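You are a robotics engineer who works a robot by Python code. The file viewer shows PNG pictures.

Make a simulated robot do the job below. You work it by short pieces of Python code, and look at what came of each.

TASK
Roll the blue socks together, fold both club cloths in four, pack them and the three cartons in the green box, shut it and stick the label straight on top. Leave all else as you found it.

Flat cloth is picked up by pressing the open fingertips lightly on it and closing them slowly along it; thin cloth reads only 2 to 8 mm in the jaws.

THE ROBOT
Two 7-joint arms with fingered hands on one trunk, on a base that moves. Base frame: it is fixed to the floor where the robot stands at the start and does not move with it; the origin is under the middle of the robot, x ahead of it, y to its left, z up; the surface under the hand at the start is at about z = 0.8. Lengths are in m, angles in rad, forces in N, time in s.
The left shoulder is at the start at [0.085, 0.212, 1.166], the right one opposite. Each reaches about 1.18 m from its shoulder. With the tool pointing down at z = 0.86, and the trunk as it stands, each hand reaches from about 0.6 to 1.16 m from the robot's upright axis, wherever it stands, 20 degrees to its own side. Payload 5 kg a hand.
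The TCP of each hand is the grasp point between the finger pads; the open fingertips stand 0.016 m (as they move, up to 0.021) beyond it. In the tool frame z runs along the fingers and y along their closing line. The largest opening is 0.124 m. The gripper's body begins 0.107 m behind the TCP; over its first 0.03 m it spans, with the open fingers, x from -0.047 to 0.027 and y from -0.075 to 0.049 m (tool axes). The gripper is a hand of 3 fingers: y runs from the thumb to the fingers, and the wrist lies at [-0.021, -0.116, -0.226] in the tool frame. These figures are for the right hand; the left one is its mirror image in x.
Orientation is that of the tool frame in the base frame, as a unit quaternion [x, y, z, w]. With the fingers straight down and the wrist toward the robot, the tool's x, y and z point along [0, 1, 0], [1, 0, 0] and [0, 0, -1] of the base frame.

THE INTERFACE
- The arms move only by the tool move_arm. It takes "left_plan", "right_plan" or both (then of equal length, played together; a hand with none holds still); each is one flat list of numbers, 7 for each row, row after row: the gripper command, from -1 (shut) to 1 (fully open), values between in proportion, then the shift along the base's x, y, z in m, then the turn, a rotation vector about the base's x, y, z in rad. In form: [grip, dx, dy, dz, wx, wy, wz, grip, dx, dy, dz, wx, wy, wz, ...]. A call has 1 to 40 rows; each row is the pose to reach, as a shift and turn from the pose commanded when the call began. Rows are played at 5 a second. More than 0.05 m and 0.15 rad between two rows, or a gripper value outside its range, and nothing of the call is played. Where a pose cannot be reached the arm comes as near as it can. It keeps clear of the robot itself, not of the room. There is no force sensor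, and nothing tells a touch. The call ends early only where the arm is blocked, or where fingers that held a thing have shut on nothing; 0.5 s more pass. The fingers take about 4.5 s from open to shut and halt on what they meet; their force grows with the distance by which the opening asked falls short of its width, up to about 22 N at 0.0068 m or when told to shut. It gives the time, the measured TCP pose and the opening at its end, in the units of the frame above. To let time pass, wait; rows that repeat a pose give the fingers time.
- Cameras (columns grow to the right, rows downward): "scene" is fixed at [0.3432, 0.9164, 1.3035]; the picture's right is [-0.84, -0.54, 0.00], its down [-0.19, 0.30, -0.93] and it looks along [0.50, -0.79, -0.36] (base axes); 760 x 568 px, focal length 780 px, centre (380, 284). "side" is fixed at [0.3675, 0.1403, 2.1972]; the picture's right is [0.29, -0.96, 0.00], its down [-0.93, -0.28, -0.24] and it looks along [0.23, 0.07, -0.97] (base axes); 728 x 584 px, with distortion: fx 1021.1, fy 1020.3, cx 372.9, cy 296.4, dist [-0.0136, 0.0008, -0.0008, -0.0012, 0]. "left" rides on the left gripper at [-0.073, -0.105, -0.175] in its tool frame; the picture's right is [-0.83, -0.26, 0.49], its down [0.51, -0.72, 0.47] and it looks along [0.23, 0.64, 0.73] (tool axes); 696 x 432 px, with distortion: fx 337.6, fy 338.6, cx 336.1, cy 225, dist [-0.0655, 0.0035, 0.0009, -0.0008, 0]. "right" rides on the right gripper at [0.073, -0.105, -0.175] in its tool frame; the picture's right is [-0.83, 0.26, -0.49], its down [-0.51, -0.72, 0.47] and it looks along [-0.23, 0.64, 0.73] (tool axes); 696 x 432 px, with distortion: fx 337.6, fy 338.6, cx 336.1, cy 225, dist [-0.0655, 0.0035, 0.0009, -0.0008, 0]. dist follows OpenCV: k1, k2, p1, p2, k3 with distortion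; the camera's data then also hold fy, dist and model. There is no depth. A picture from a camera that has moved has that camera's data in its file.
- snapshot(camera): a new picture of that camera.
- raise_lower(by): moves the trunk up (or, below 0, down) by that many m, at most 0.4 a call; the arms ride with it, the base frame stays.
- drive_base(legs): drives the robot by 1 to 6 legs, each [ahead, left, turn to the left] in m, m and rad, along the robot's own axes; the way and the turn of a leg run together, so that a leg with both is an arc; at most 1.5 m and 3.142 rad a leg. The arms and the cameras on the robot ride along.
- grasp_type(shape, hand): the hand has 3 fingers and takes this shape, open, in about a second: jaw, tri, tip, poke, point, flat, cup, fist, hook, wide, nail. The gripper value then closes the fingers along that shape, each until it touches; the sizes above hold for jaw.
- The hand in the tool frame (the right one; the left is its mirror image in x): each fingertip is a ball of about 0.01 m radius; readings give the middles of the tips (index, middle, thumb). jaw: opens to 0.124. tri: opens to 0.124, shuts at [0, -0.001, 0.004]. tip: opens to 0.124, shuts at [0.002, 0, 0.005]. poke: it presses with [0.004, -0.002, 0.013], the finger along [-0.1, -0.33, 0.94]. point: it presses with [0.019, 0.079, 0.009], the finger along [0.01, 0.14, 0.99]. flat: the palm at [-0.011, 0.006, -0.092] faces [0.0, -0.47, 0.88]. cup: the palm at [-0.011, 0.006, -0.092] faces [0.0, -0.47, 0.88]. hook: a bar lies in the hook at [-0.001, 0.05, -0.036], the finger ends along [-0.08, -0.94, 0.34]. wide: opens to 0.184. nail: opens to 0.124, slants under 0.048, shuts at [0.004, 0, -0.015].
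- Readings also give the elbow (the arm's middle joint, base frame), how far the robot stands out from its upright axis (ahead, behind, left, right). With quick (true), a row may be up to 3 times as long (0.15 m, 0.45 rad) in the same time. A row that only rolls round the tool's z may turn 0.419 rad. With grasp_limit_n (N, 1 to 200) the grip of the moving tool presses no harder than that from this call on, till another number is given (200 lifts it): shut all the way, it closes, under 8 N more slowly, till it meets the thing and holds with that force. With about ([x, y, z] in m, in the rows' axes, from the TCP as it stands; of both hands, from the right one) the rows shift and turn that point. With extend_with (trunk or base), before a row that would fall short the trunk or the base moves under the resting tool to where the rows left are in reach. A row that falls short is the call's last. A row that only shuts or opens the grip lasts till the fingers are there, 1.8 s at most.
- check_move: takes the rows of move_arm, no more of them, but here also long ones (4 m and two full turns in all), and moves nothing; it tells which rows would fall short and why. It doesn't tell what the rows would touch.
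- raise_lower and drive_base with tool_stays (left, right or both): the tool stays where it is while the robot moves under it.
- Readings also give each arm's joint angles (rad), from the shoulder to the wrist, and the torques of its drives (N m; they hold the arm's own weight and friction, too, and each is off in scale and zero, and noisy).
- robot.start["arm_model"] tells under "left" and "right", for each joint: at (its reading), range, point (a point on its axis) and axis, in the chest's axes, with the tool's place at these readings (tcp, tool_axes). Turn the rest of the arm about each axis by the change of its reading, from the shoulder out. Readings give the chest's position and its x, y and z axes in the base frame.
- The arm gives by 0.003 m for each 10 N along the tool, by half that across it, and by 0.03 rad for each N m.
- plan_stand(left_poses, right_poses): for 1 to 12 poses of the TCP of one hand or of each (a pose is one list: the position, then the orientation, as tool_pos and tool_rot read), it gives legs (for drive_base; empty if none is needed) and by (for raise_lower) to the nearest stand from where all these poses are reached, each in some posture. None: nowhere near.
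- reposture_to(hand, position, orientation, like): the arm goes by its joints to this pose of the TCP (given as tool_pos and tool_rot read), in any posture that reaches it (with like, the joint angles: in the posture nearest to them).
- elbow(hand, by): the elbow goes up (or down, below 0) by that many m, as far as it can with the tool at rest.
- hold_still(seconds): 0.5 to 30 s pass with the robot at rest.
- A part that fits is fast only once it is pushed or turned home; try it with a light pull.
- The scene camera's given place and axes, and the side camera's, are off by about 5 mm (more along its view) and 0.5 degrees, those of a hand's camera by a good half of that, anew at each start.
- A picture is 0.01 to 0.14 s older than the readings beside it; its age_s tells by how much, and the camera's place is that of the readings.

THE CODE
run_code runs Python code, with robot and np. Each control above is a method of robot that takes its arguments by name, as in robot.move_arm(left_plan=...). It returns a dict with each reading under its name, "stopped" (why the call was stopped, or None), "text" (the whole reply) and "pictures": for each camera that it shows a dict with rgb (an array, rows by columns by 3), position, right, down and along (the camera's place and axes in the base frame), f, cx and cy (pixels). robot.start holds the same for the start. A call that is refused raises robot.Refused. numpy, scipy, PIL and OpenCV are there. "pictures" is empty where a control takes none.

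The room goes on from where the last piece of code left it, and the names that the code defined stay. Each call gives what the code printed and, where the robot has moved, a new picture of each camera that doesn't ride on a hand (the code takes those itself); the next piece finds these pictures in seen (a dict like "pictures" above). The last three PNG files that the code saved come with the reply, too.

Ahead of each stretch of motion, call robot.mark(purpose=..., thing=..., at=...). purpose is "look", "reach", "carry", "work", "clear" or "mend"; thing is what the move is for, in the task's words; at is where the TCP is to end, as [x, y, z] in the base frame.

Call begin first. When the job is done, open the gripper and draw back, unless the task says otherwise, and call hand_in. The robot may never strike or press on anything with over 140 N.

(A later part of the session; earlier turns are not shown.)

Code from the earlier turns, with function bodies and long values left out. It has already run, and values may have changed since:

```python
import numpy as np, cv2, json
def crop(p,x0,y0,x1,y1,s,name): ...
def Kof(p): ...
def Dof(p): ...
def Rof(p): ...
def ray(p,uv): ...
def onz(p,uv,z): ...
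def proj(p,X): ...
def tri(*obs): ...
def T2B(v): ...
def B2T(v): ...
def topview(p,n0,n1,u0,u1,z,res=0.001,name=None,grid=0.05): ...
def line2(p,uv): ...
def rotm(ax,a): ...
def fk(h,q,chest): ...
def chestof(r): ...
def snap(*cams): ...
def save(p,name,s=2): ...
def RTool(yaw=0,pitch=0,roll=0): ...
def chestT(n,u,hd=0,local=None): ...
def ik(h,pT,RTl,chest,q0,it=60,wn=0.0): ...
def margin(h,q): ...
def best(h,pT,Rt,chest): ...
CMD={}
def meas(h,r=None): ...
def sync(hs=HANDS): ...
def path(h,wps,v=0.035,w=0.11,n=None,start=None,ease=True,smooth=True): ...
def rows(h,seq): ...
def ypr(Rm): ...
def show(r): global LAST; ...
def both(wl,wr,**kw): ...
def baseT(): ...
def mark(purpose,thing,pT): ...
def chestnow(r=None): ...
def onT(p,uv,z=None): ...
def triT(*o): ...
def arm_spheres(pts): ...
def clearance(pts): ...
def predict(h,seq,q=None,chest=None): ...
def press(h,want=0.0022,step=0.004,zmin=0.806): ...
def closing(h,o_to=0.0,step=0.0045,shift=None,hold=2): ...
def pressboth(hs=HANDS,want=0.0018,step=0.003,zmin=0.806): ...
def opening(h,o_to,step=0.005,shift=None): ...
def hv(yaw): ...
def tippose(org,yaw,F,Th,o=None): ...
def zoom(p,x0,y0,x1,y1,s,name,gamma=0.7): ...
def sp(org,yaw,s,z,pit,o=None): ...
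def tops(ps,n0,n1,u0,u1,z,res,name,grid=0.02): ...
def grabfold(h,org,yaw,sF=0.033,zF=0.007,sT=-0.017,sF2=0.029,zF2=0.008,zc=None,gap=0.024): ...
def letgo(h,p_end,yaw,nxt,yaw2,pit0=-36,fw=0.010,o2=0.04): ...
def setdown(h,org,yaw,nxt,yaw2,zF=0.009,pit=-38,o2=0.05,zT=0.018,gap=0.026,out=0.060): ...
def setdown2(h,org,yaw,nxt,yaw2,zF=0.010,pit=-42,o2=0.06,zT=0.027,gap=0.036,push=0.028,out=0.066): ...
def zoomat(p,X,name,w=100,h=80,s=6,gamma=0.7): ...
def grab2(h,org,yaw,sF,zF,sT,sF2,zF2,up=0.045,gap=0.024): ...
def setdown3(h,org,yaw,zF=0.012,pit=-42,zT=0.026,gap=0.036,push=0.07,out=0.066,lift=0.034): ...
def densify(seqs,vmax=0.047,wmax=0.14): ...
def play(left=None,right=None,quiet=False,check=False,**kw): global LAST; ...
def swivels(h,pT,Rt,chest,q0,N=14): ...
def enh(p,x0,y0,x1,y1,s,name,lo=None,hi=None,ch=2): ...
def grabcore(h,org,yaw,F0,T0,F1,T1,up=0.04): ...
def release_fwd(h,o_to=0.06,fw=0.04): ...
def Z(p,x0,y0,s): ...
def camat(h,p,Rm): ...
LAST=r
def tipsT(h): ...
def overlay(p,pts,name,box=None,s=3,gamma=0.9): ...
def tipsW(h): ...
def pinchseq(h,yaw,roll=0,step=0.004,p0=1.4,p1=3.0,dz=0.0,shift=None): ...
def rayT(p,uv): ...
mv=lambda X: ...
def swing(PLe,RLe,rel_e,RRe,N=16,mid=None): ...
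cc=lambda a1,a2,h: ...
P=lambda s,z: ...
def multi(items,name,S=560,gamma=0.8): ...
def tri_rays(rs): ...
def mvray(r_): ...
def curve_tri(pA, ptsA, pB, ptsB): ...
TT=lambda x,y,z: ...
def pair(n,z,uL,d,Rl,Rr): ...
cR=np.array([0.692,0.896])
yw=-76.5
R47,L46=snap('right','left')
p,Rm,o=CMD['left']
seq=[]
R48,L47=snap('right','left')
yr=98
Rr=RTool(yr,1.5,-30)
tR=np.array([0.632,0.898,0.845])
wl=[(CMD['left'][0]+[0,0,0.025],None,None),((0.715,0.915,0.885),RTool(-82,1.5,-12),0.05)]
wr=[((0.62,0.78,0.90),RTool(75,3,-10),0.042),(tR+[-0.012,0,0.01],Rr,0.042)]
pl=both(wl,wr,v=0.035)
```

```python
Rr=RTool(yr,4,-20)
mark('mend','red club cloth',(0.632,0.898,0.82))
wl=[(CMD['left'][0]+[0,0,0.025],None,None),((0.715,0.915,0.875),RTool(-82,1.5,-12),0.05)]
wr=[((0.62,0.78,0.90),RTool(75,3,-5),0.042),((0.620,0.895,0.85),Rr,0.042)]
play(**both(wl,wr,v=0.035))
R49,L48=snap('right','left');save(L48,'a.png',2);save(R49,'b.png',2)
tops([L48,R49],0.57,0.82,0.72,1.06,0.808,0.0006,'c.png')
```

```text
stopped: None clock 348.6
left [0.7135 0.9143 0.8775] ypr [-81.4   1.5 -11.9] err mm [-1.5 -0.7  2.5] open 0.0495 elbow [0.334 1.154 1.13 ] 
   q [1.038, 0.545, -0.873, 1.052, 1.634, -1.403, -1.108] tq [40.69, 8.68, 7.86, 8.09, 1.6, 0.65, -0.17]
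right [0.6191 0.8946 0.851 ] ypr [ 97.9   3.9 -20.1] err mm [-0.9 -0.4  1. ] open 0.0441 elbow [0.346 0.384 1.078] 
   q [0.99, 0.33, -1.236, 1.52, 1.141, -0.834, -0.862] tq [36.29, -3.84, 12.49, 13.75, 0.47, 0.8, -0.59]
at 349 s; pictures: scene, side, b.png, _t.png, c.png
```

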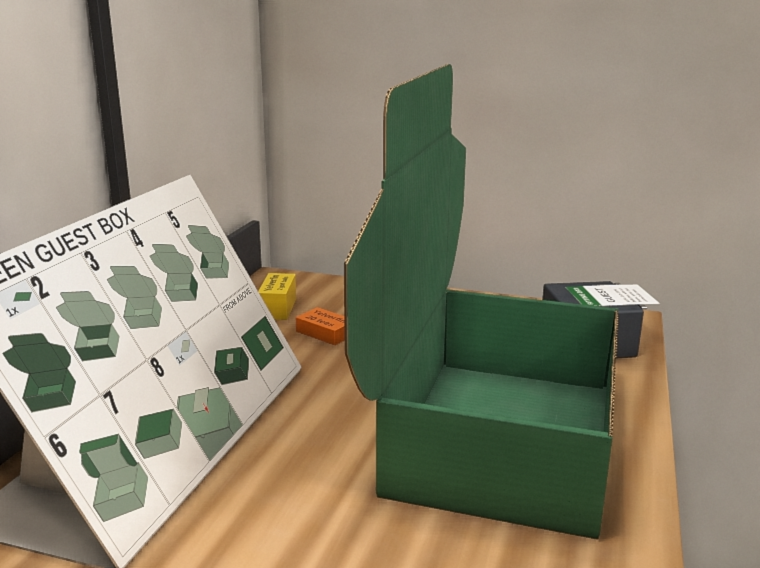

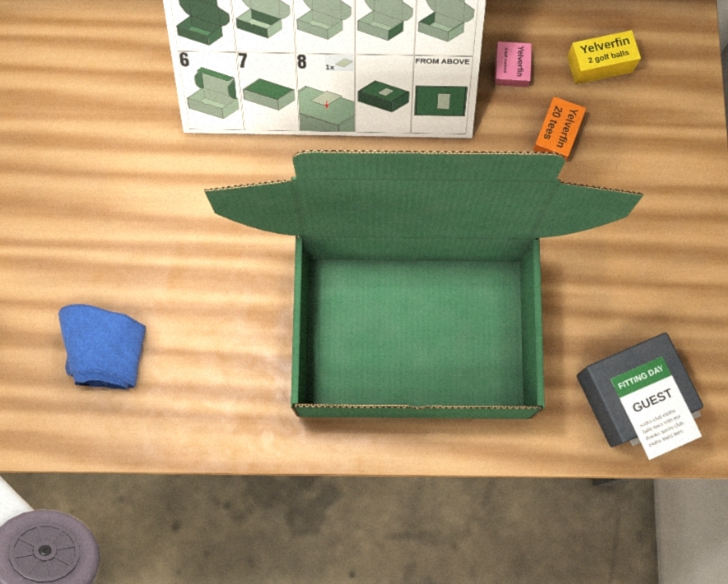

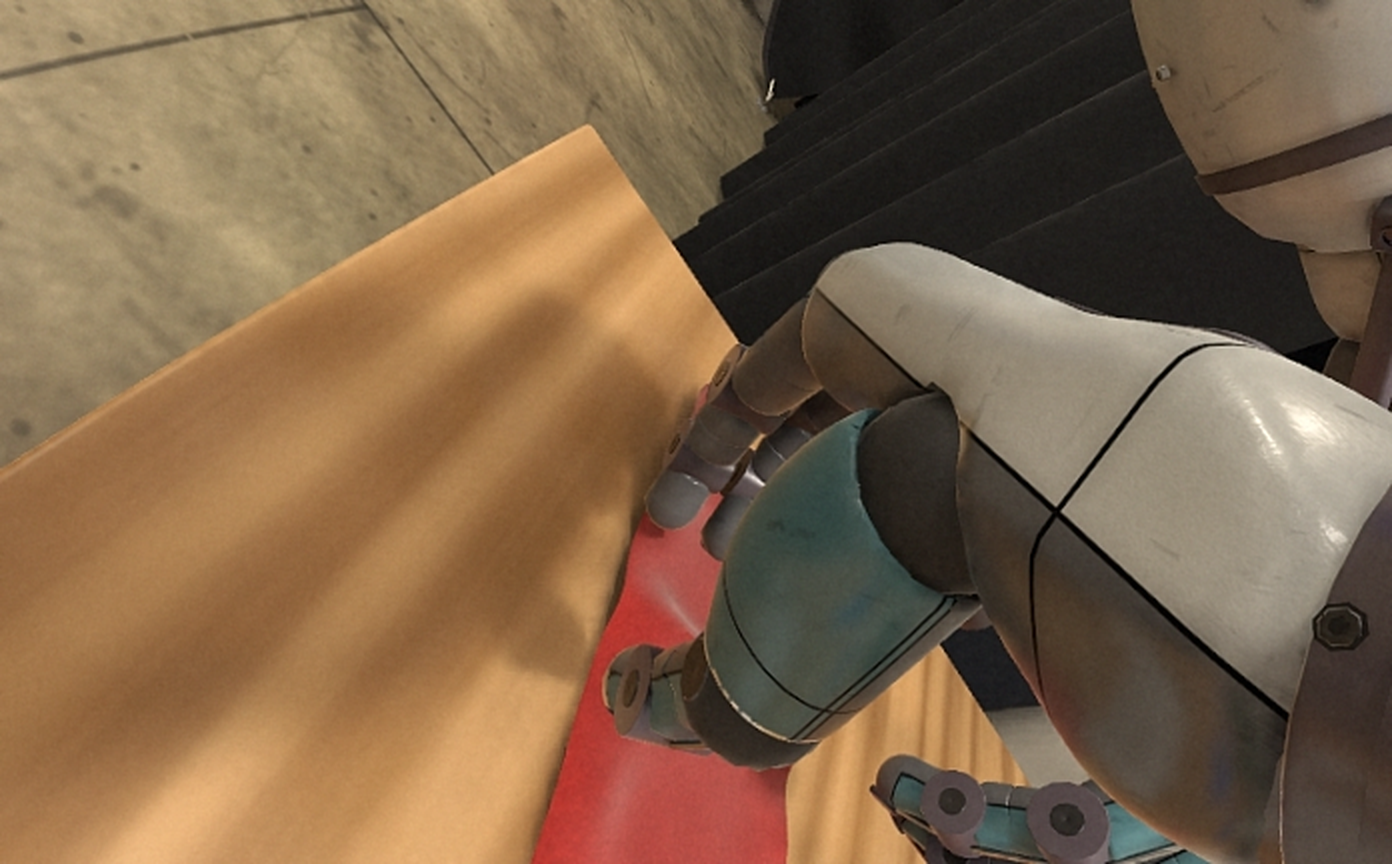

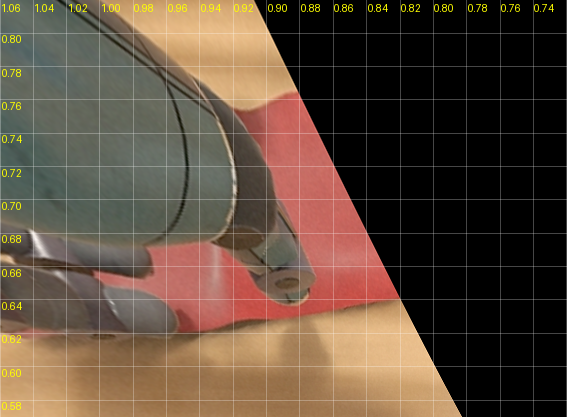

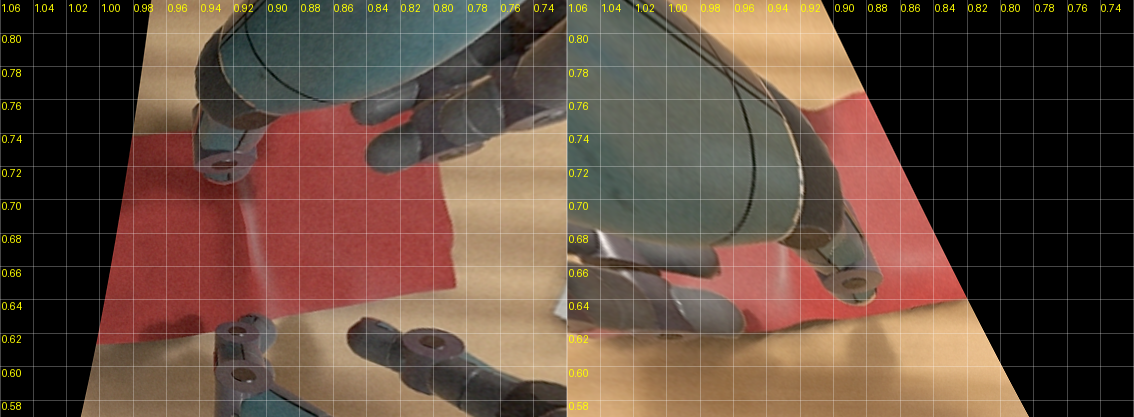

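```python
mark('mend','red club cloth',(0.638,0.910,0.82))
play(right=path('right',[((0.636,0.909,0.836),Rr,0.042),((0.638,0.910,0.822),Rr,0.042)],v=0.012),quiet=True)
print(meas('right')[0]-CMD['right'][0])
press('right',want=0.0038,step=0.003,zmin=0.808)
print(np.round(tipsW('right'),4))
R50,L49=snap('right','left')
play(right=pinchseq('right',yr,roll=-20,p0=4,p1=8,shift=-0.022*hv(yr)),quiet=True);print(LAST['right_opening'],LAST['right_fingertips'],meas('right')[0]-CMD['right'][0])
R51,L50=snap('right','left');multi([(L49,(300,150,560,432)),(L50,(300,150,560,432))],'a.png',700,0.6);multi([(R50,(250,180,450,432)),(R51,(250,180,450,432))],'b.png',700,0.6)
```

```text
[-0.0008 -0.0005  0.0014]
right z cmd 0.8186 meas 0.8227 tq 33.56
[[0.6254 0.9349 0.8164]
 [0.6487 0.9392 0.8253]
 [0.6428 0.883  0.819 ]]
0.0078 [[0.0075, 0.0102, 0.003], [-0.0151, 0.008, 0.0015], [-0.0001, -0.0014, -0.0007]] [-0.0007 -0.0011  0.0028]
at 353 s; pictures: scene, side, a.png, b.png
```

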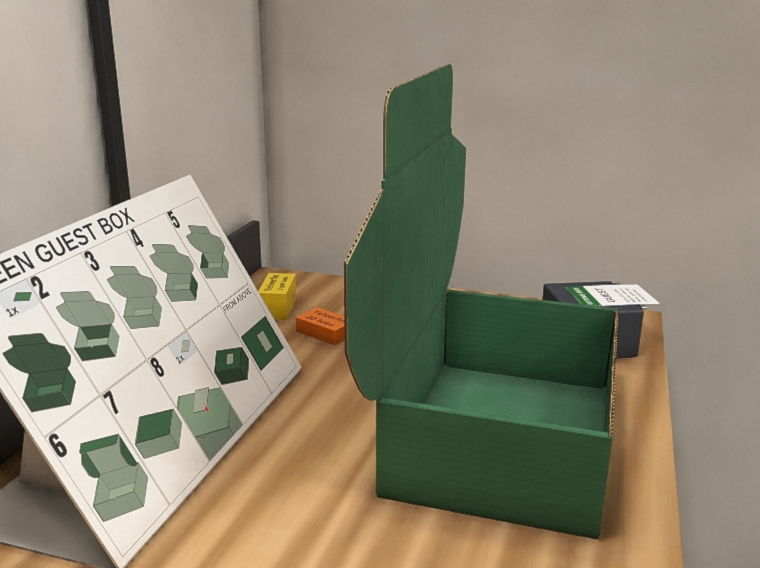

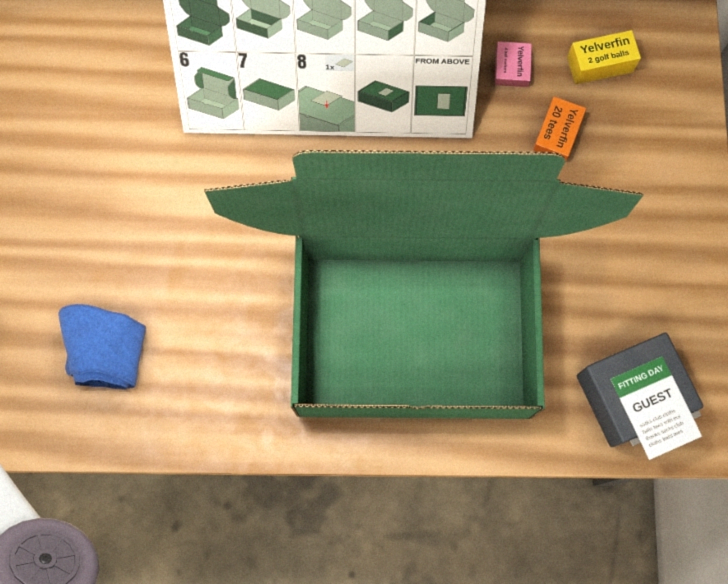

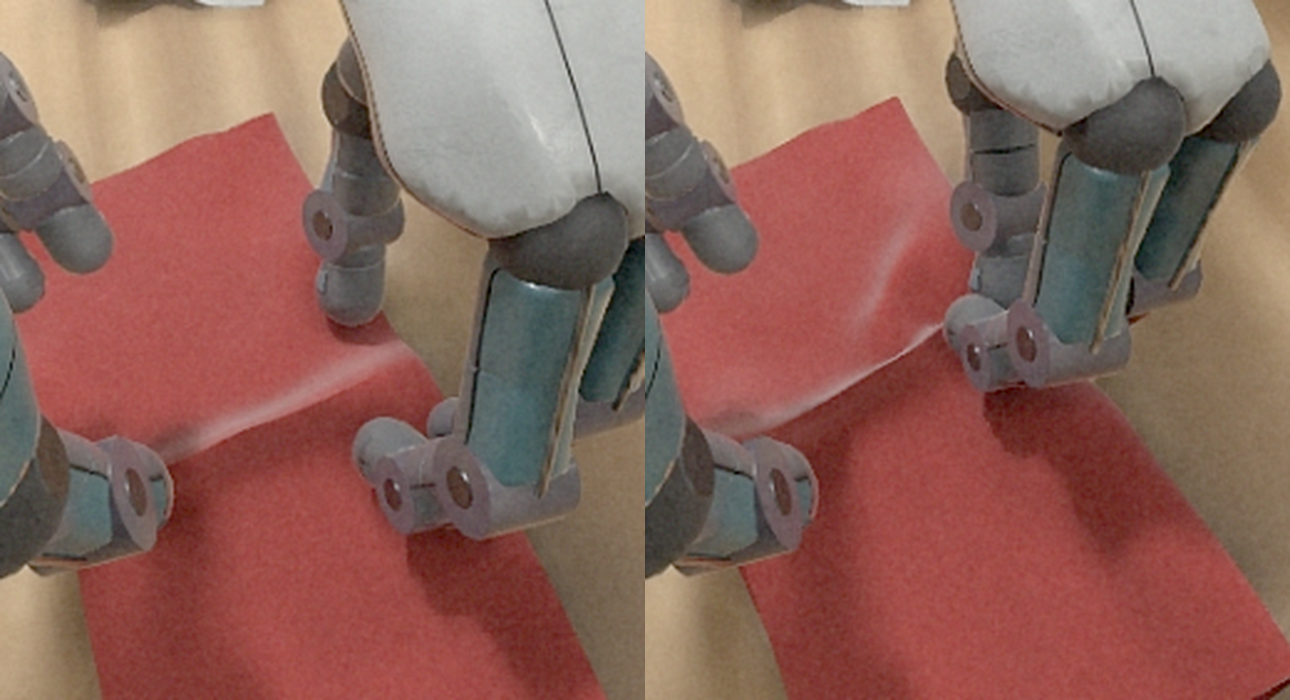

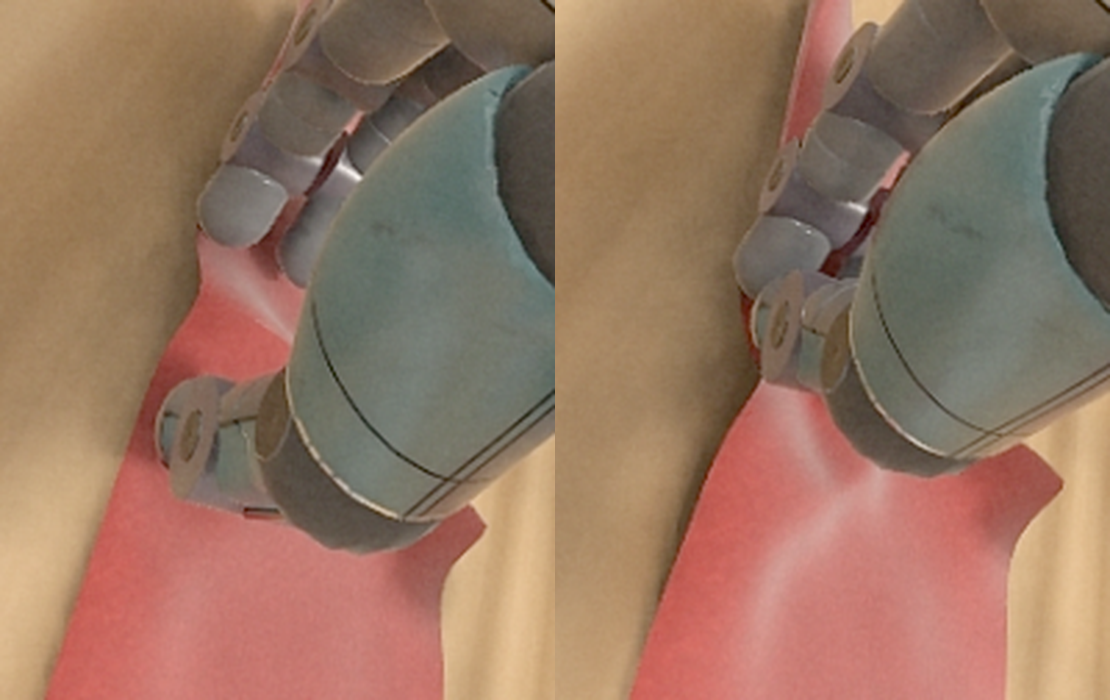

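```python
p,Rm,o=CMD['right']
mark('mend','red club cloth',p+[0.004,0.008,0.048])
play(right=path('right',[(p+[0.004,0.008,0.048],RTool(yr,3,-20),None)],v=0.012));print(LAST['right_fingertips'])
R52,L51=snap('right','left');save(L51,'a.png',2);save(R52,'b.png',2)
tops([L50,L51],0.57,0.82,0.72,1.06,0.808,0.0006,'c.png')
```

```text
STOP clock: 354.7
left_tool_pos: [0.4298, 1.0781, 0.8774]
left_tool_rot: [0.971, 0.215, -0.098, 0.035]
left_opening: 0.0495
left_shape: jaw
left_fingertips: [[-0.0095, 0.0338, 0.0052], [0.016, 0.0338, 0.0057], [0.0002, -0.0357, 0.0029]]
left_joint angles: [1.04, 0.545, -0.873, 1.051, 1.632, -1.403, -1.11]
left_joint torques: [42.39, 7.9, 7.25, 7.15, 1.73, 0.66, -0.21]
left_elbow: [-0.0021, 1.201, 1.13]
right_tool_pos: [0.368, 1.0401, 0.8671]
right_tool_rot: [-0.211, 0.961, 0.063, 0.165]
right_opening: 0.0
right_shape: jaw
right_fingertips: [[0.009, 0.0064, 0.0055], [-0.0146, 0.0037, 0.0041], [0.0006, -0.0056, 0.0035]]
right_joint angles: [1.033, 0.309, -1.232, 1.471, 1.18, -0.853, -0.887]
right_joint torques: [37.74, -3.96, 12.44, 13.33, 0.37, 0.85, -0.7]
right_elbow: [0.2368, 0.478, 1.093]
right joints allow a turn about the tool's z of: [3.491, -2.269]
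trunk travel left (down, up): [-0.559, 0.005]
robot x, y, heading: [-0.221, 0.6781, 0.285]
stands out: [0.83, 0.26, 0.53, 0.41]
chest position: [-0.2299, 0.6792, 1.3775]
chest axes: [[0.9501, 0.2795, -0.1388], [-0.2822, 0.9593, -0.0001], [0.1331, 0.0392, 0.9903]]
stopped in row 5 (right hand): the held thing left the tool; the commanded pose is now the measured one
stopped: stopped in row 5 (right hand): the held thing left the tool; the commanded pose is now the measured one clock 354.7
left [0.7139 0.9151 0.8774] ypr [-81.4   1.5 -11.9] err mm [-1.1  0.1  2.4] open 0.0495 elbow [0.334 1.154 1.13 ] 
   q [1.04, 0.545, -0.873, 1.051, 1.632, -1.403, -1.11] tq [42.39, 7.9, 7.25, 7.15, 1.73, 0.66, -0.21]
right [0.644  0.8959 0.8671] ypr [ 98.    3.1 -20.1] err mm [-1.1 -0.4  0.5] open 0.0 elbow [0.361 0.393 1.093] 
   q [1.033, 0.309, -1.232, 1.471, 1.18, -0.853, -0.887] tq [37.74, -3.96, 12.44, 13.33, 0.37, 0.85, -0.7]
[[0.009, 0.0064, 0.0055], [-0.0146, 0.0037, 0.0041], [0.0006, -0.0056, 0.0035]]
at 355 s; pictures: scene, side, b.png, _t.png, c.png
```

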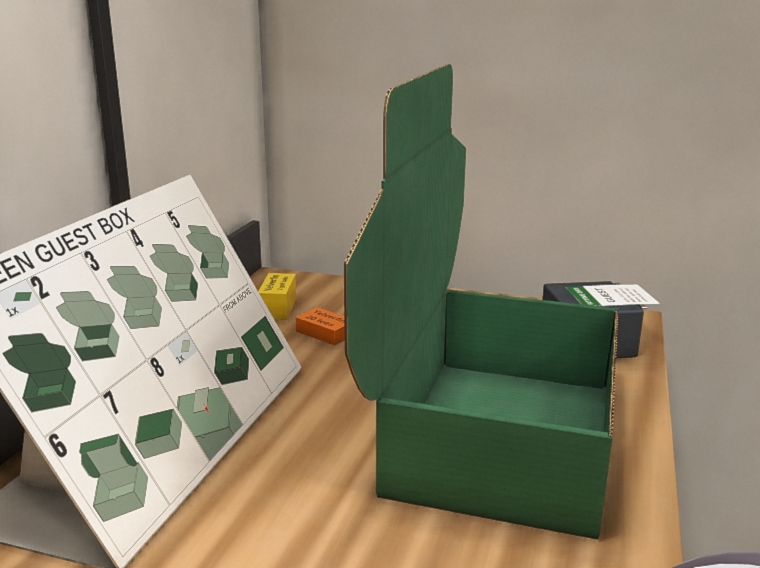

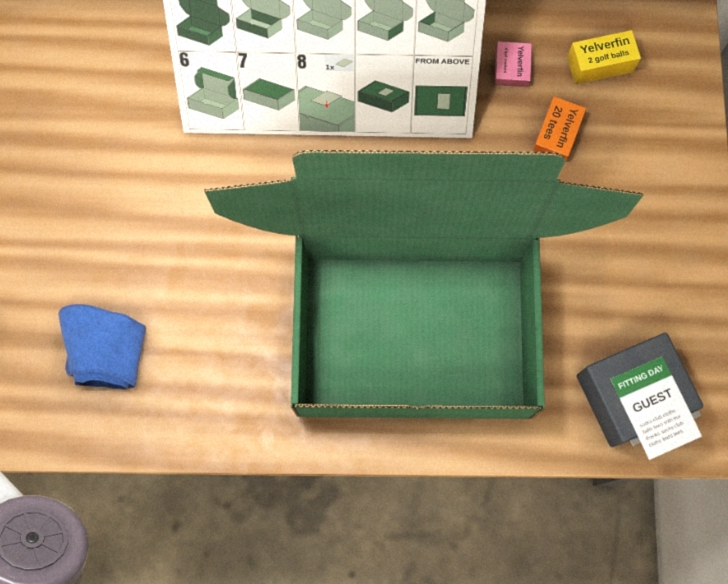

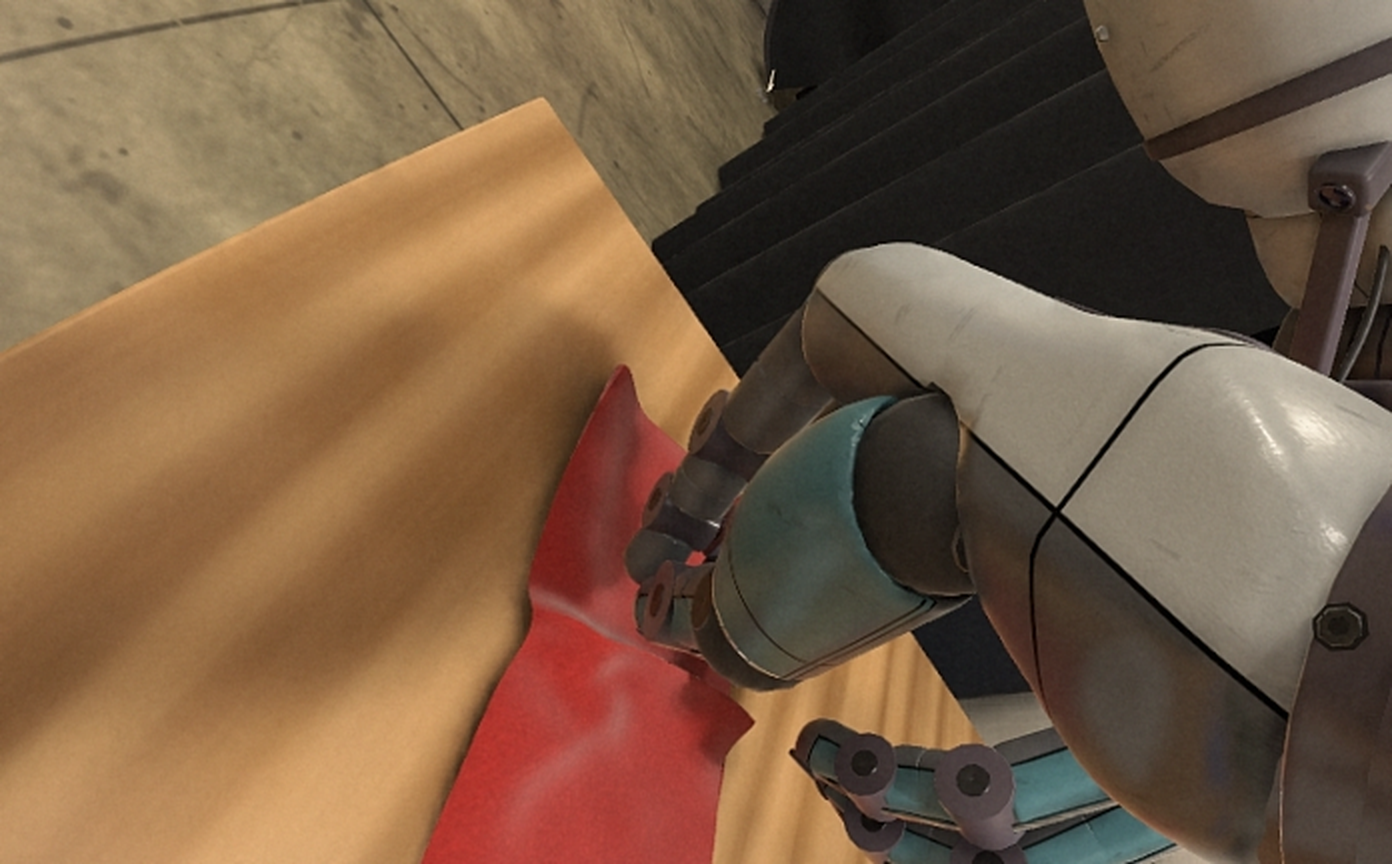

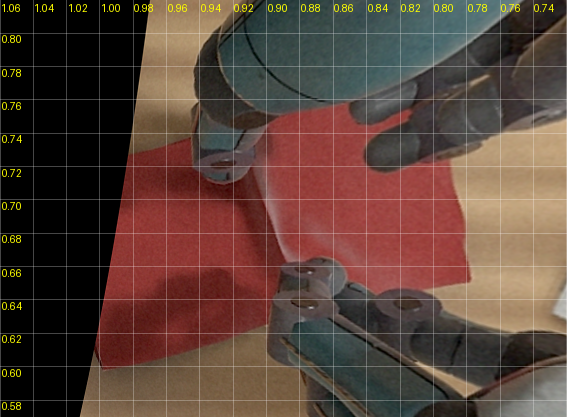

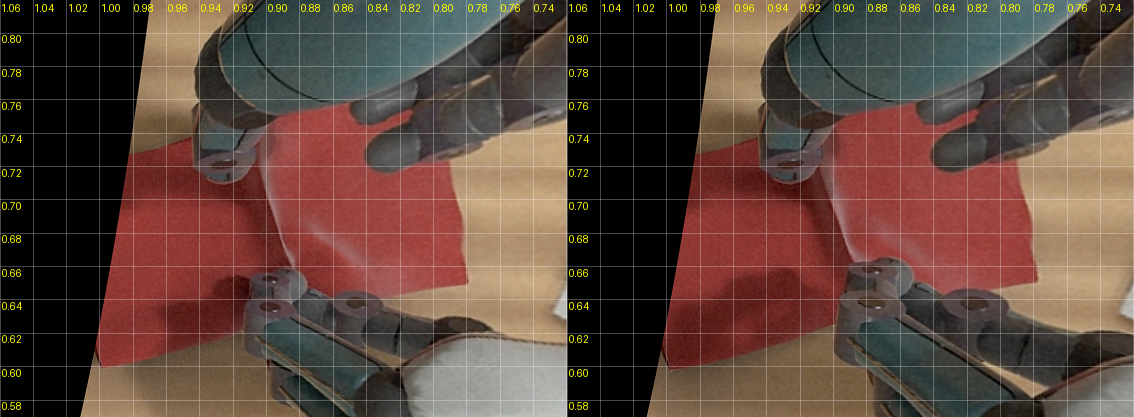

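```python
sync(['right']);CMD['right'][2]=0.0
zoom(L51,330,150,560,432,3.5,'a.png',0.6);zoom(R52,200,170,420,432,4,'b.png',0.6)
```

```text
at 355 s; pictures: a.png, b.png
```

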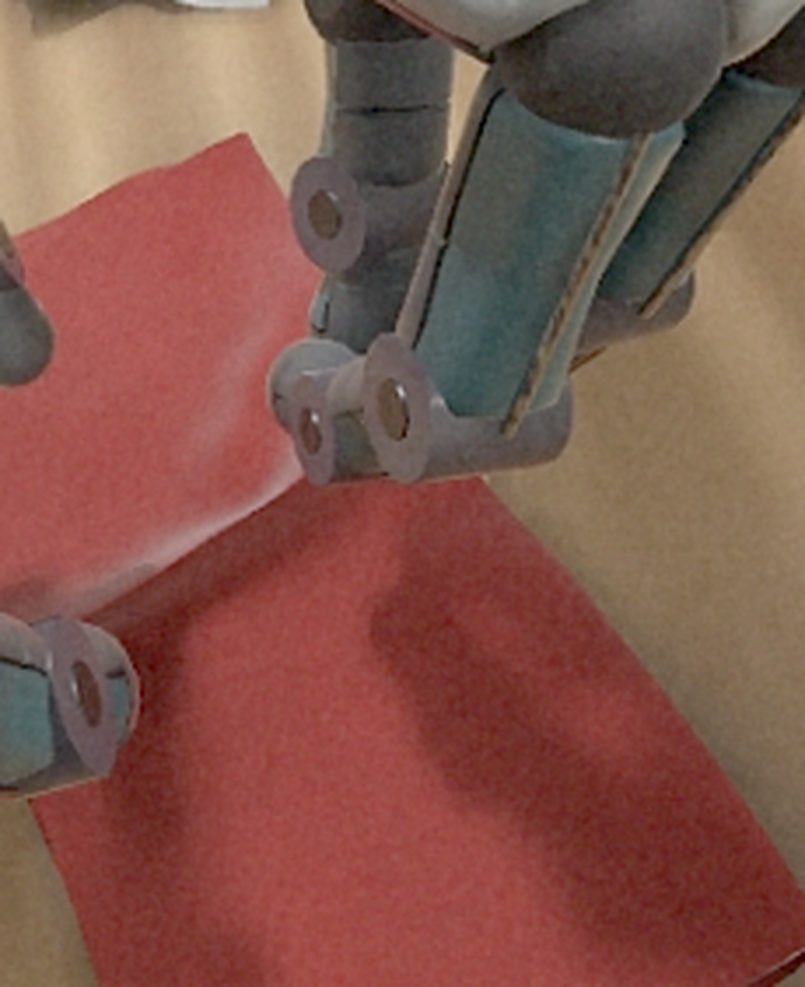

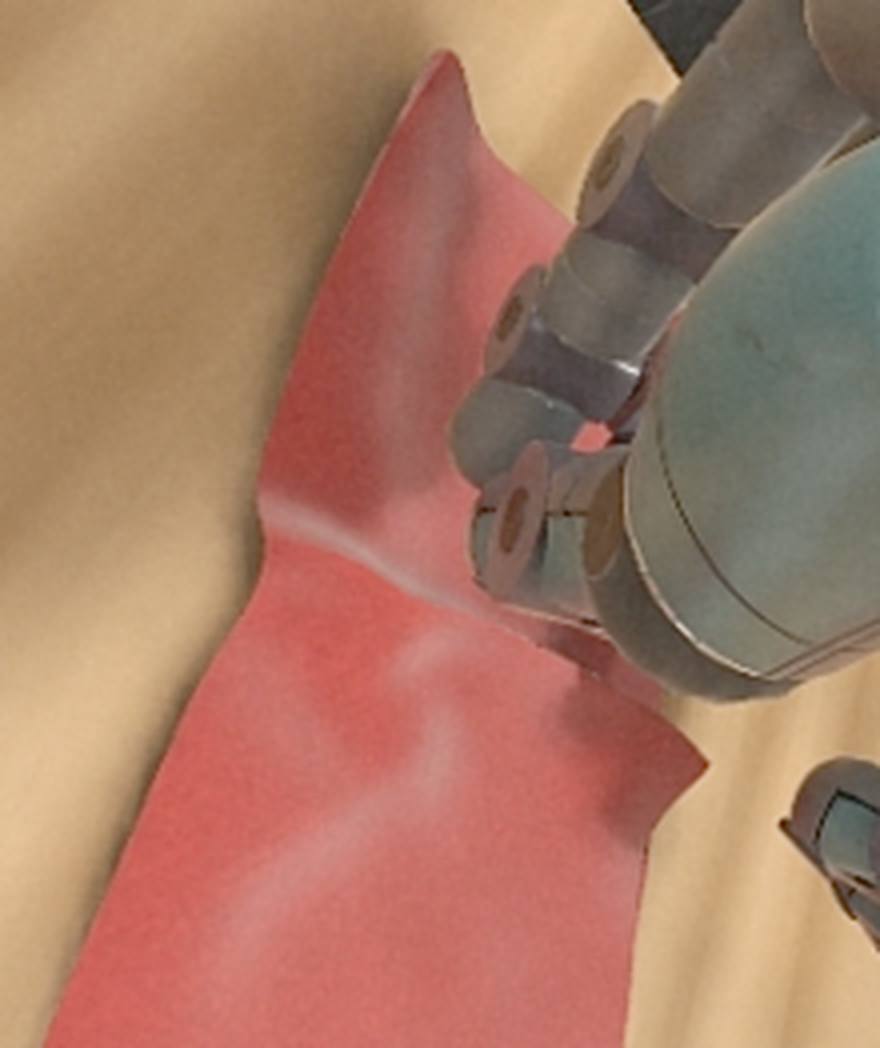

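```python
b=Z(R52,200,170,4)
for uv,z in [((260,505),0.82),((235,640),0.81),((290,370),0.81),((706,765),0.82),((445,50),0.82)]: print(np.round(onT(*b(*uv),z),4))
yr=100;Rr=RTool(yr,7,-20)
mark('mend','red club cloth',(0.643,0.892,0.82))
play(right=path('right',[((0.642,0.893,0.85),Rr,0.04),((0.643,0.892,0.84),Rr,0.04)],n=6)+[(np.array((0.643,0.892,z)),Rr,0.04) for z in (0.832,0.825,0.820,0.818)],quiet=True)
print(meas('right')[0]-CMD['right'][0],LAST['right_opening'])
press('right',want=0.004,step=0.002,zmin=0.808)
print(np.round(tipsW('right'),4))
R53,L52=snap('right','left');multi([(L52,(300,150,560,432)),(R53,(250,180,450,432))],'a.png',700,0.6)
```

```text
[0.6222 0.8884 0.82  ]
[0.6366 0.8731 0.81  ]
[0.6174 0.9207 0.81  ]
[0.7512 0.925  0.82  ]
[0.6006 1.0073 0.82  ]
[-0.0013 -0.0002  0.0064] 0.0396
[[0.6291 0.9196 0.8197]
 [0.6508 0.9243 0.8271]
 [0.6513 0.8625 0.8186]]
at 357 s; pictures: scene, side, a.png
```

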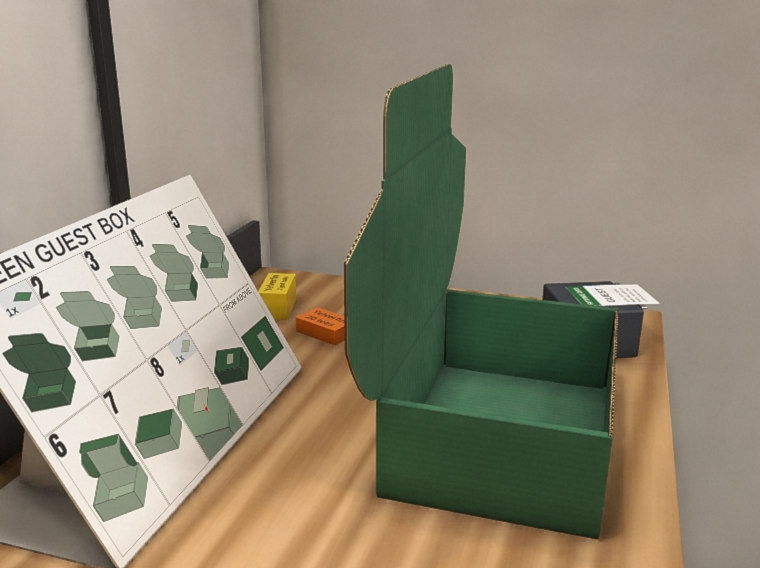

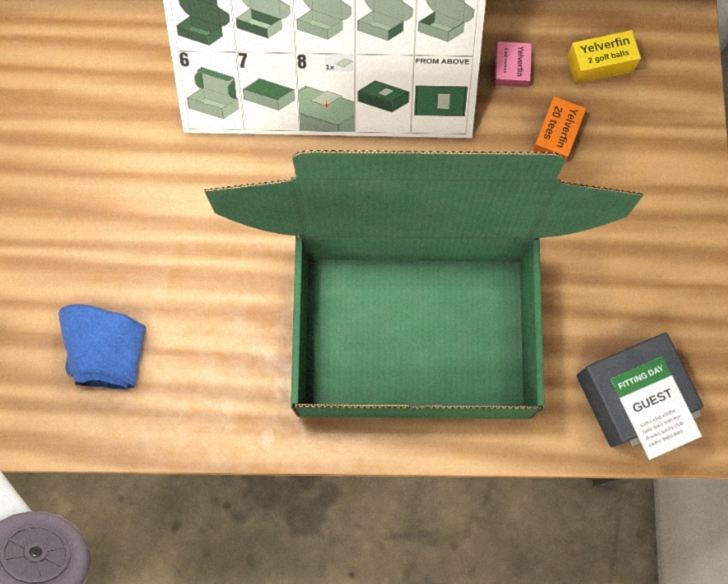

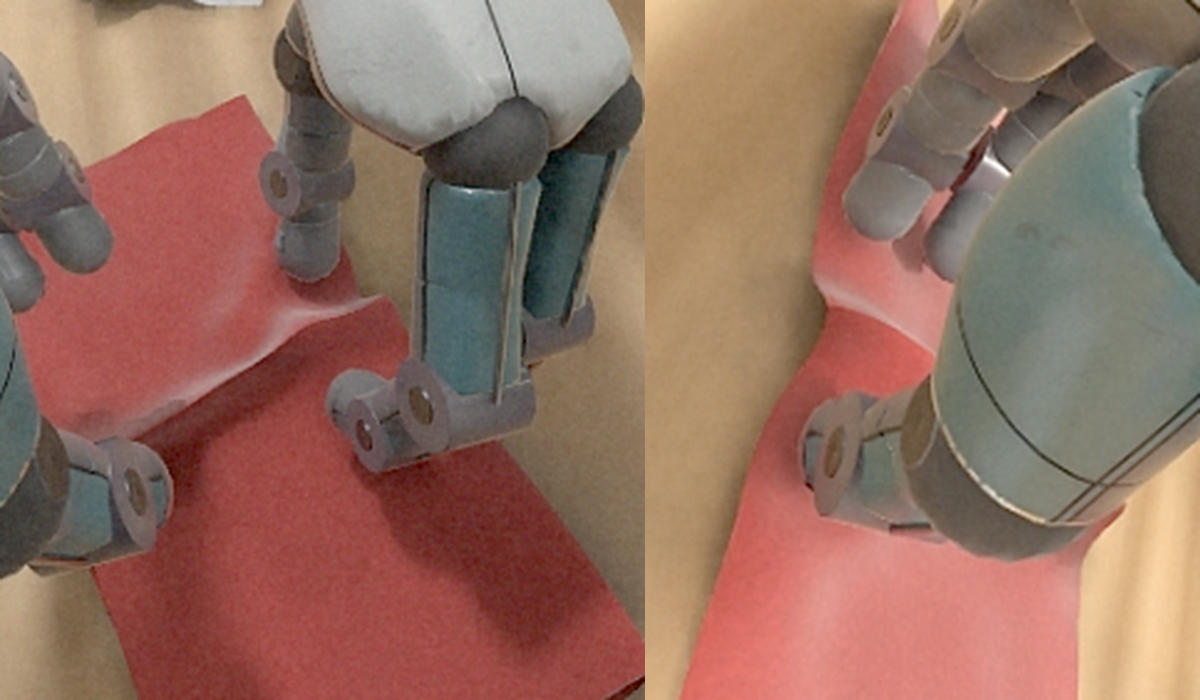

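```python
play(right=pinchseq('right',yr,roll=-20,p0=5,p1=6,dz=-0.001),quiet=True);print(LAST['right_opening'],LAST['right_fingertips'],meas('right')[0]-CMD['right'][0])
R54,L53=snap('right','left');multi([(L53,(300,150,560,432)),(R54,(250,180,450,432))],'a.png',700,0.6)
tops([L52,L53],0.57,0.82,0.72,1.06,0.808,0.0006,'c.png')
```

```text
0.0105 [[0.0079, 0.0127, 0.0041], [-0.0153, 0.0126, 0.0034], [0.001, -0.006, 0.0004]] [-0.0009  0.0011  0.0049]
at 360 s; pictures: scene, side, a.png, _t.png, c.png
```

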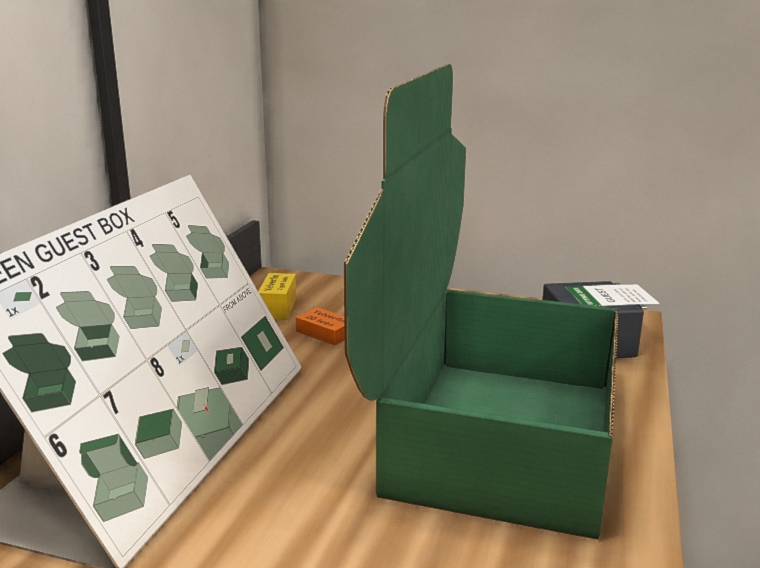

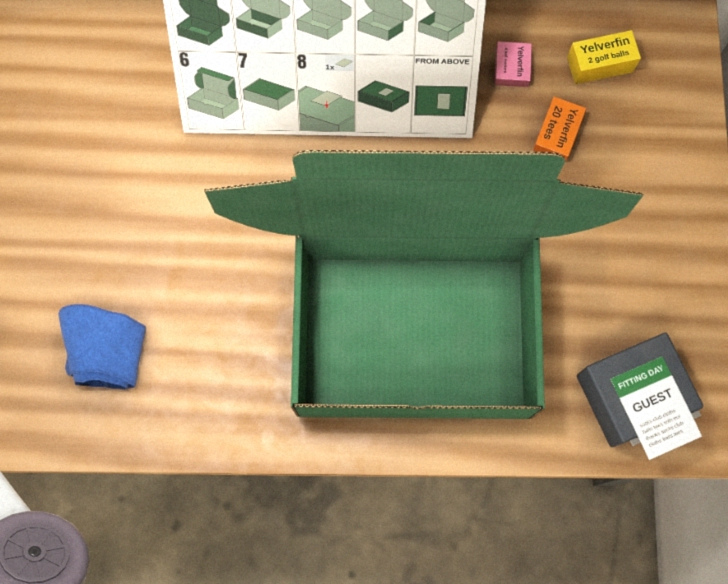

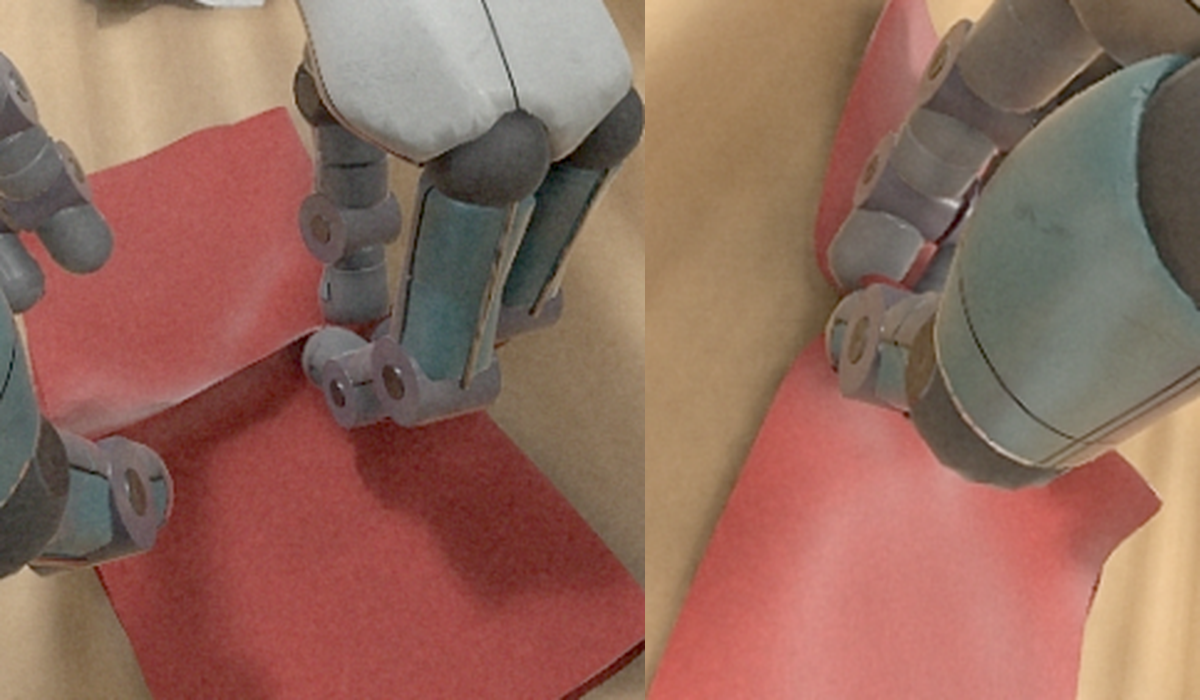

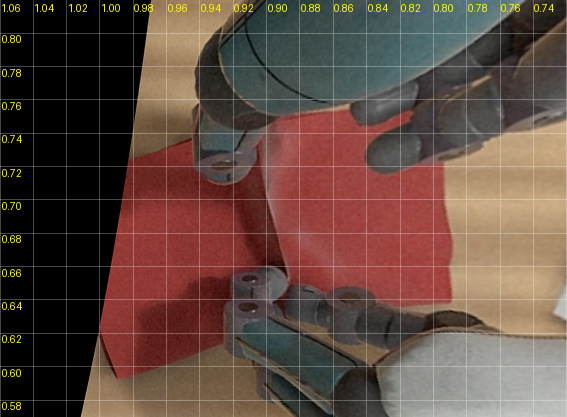

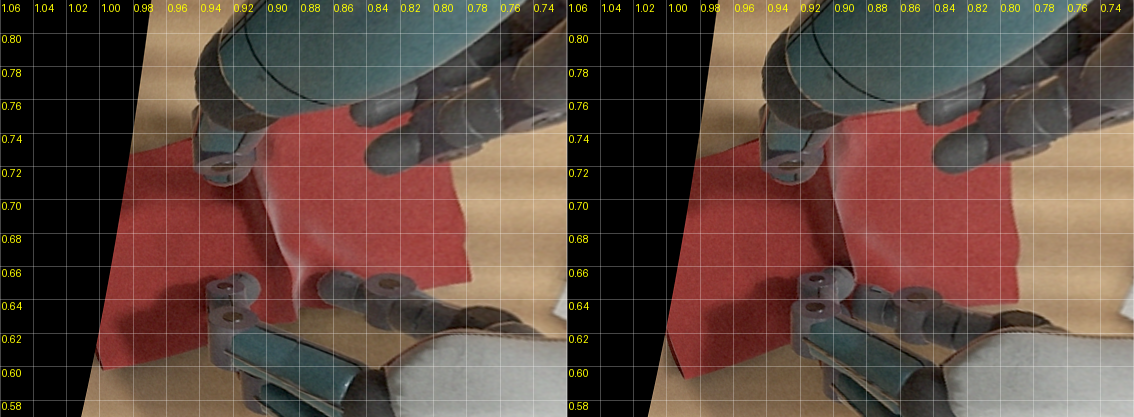

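```python
p,Rm,o=CMD['right']
mark('mend','red club cloth',p+[0.004,0.0,0.05])
play(right=[(p+[0,0,0.005],Rm,o)]+path('right',[(p+[0.004,0.0,0.052],RTool(yr,3,-20),None)],v=0.01,start=[p+[0,0,0.005],Rm,o]));print(LAST['right_fingertips'])
R55,L54=snap('right','left');zoom(L54,300,130,560,432,3.3,'a.png',0.6);zoom(R55,180,150,440,432,3.5,'b.png',0.6)
```

```text
stopped: None clock 361.8
left [0.7135 0.9148 0.8772] ypr [-81.4   1.5 -11.9] err mm [-1.5 -0.2  2.2] open 0.0495 elbow [0.334 1.154 1.13 ] 
   q [1.038, 0.545, -0.873, 1.051, 1.632, -1.403, -1.11] tq [43.2, 8.04, 7.56, 7.21, 1.58, 0.49, -0.22]
right [0.6466 0.8914 0.8688] ypr [100.    3.  -20.1] err mm [-0.4 -0.6 -0.2] open 0.006 elbow [0.364 0.391 1.097] 
   q [1.045, 0.312, -1.234, 1.457, 1.232, -0.864, -0.948] tq [39.19, -4.29, 12.98, 13.29, 0.48, 0.66, -0.56]
[[0.0077, 0.0121, 0.0051], [-0.0155, 0.0096, 0.003], [0.0006, -0.0067, 0.0016]]
at 362 s; pictures: scene, side, a.png, b.png
```

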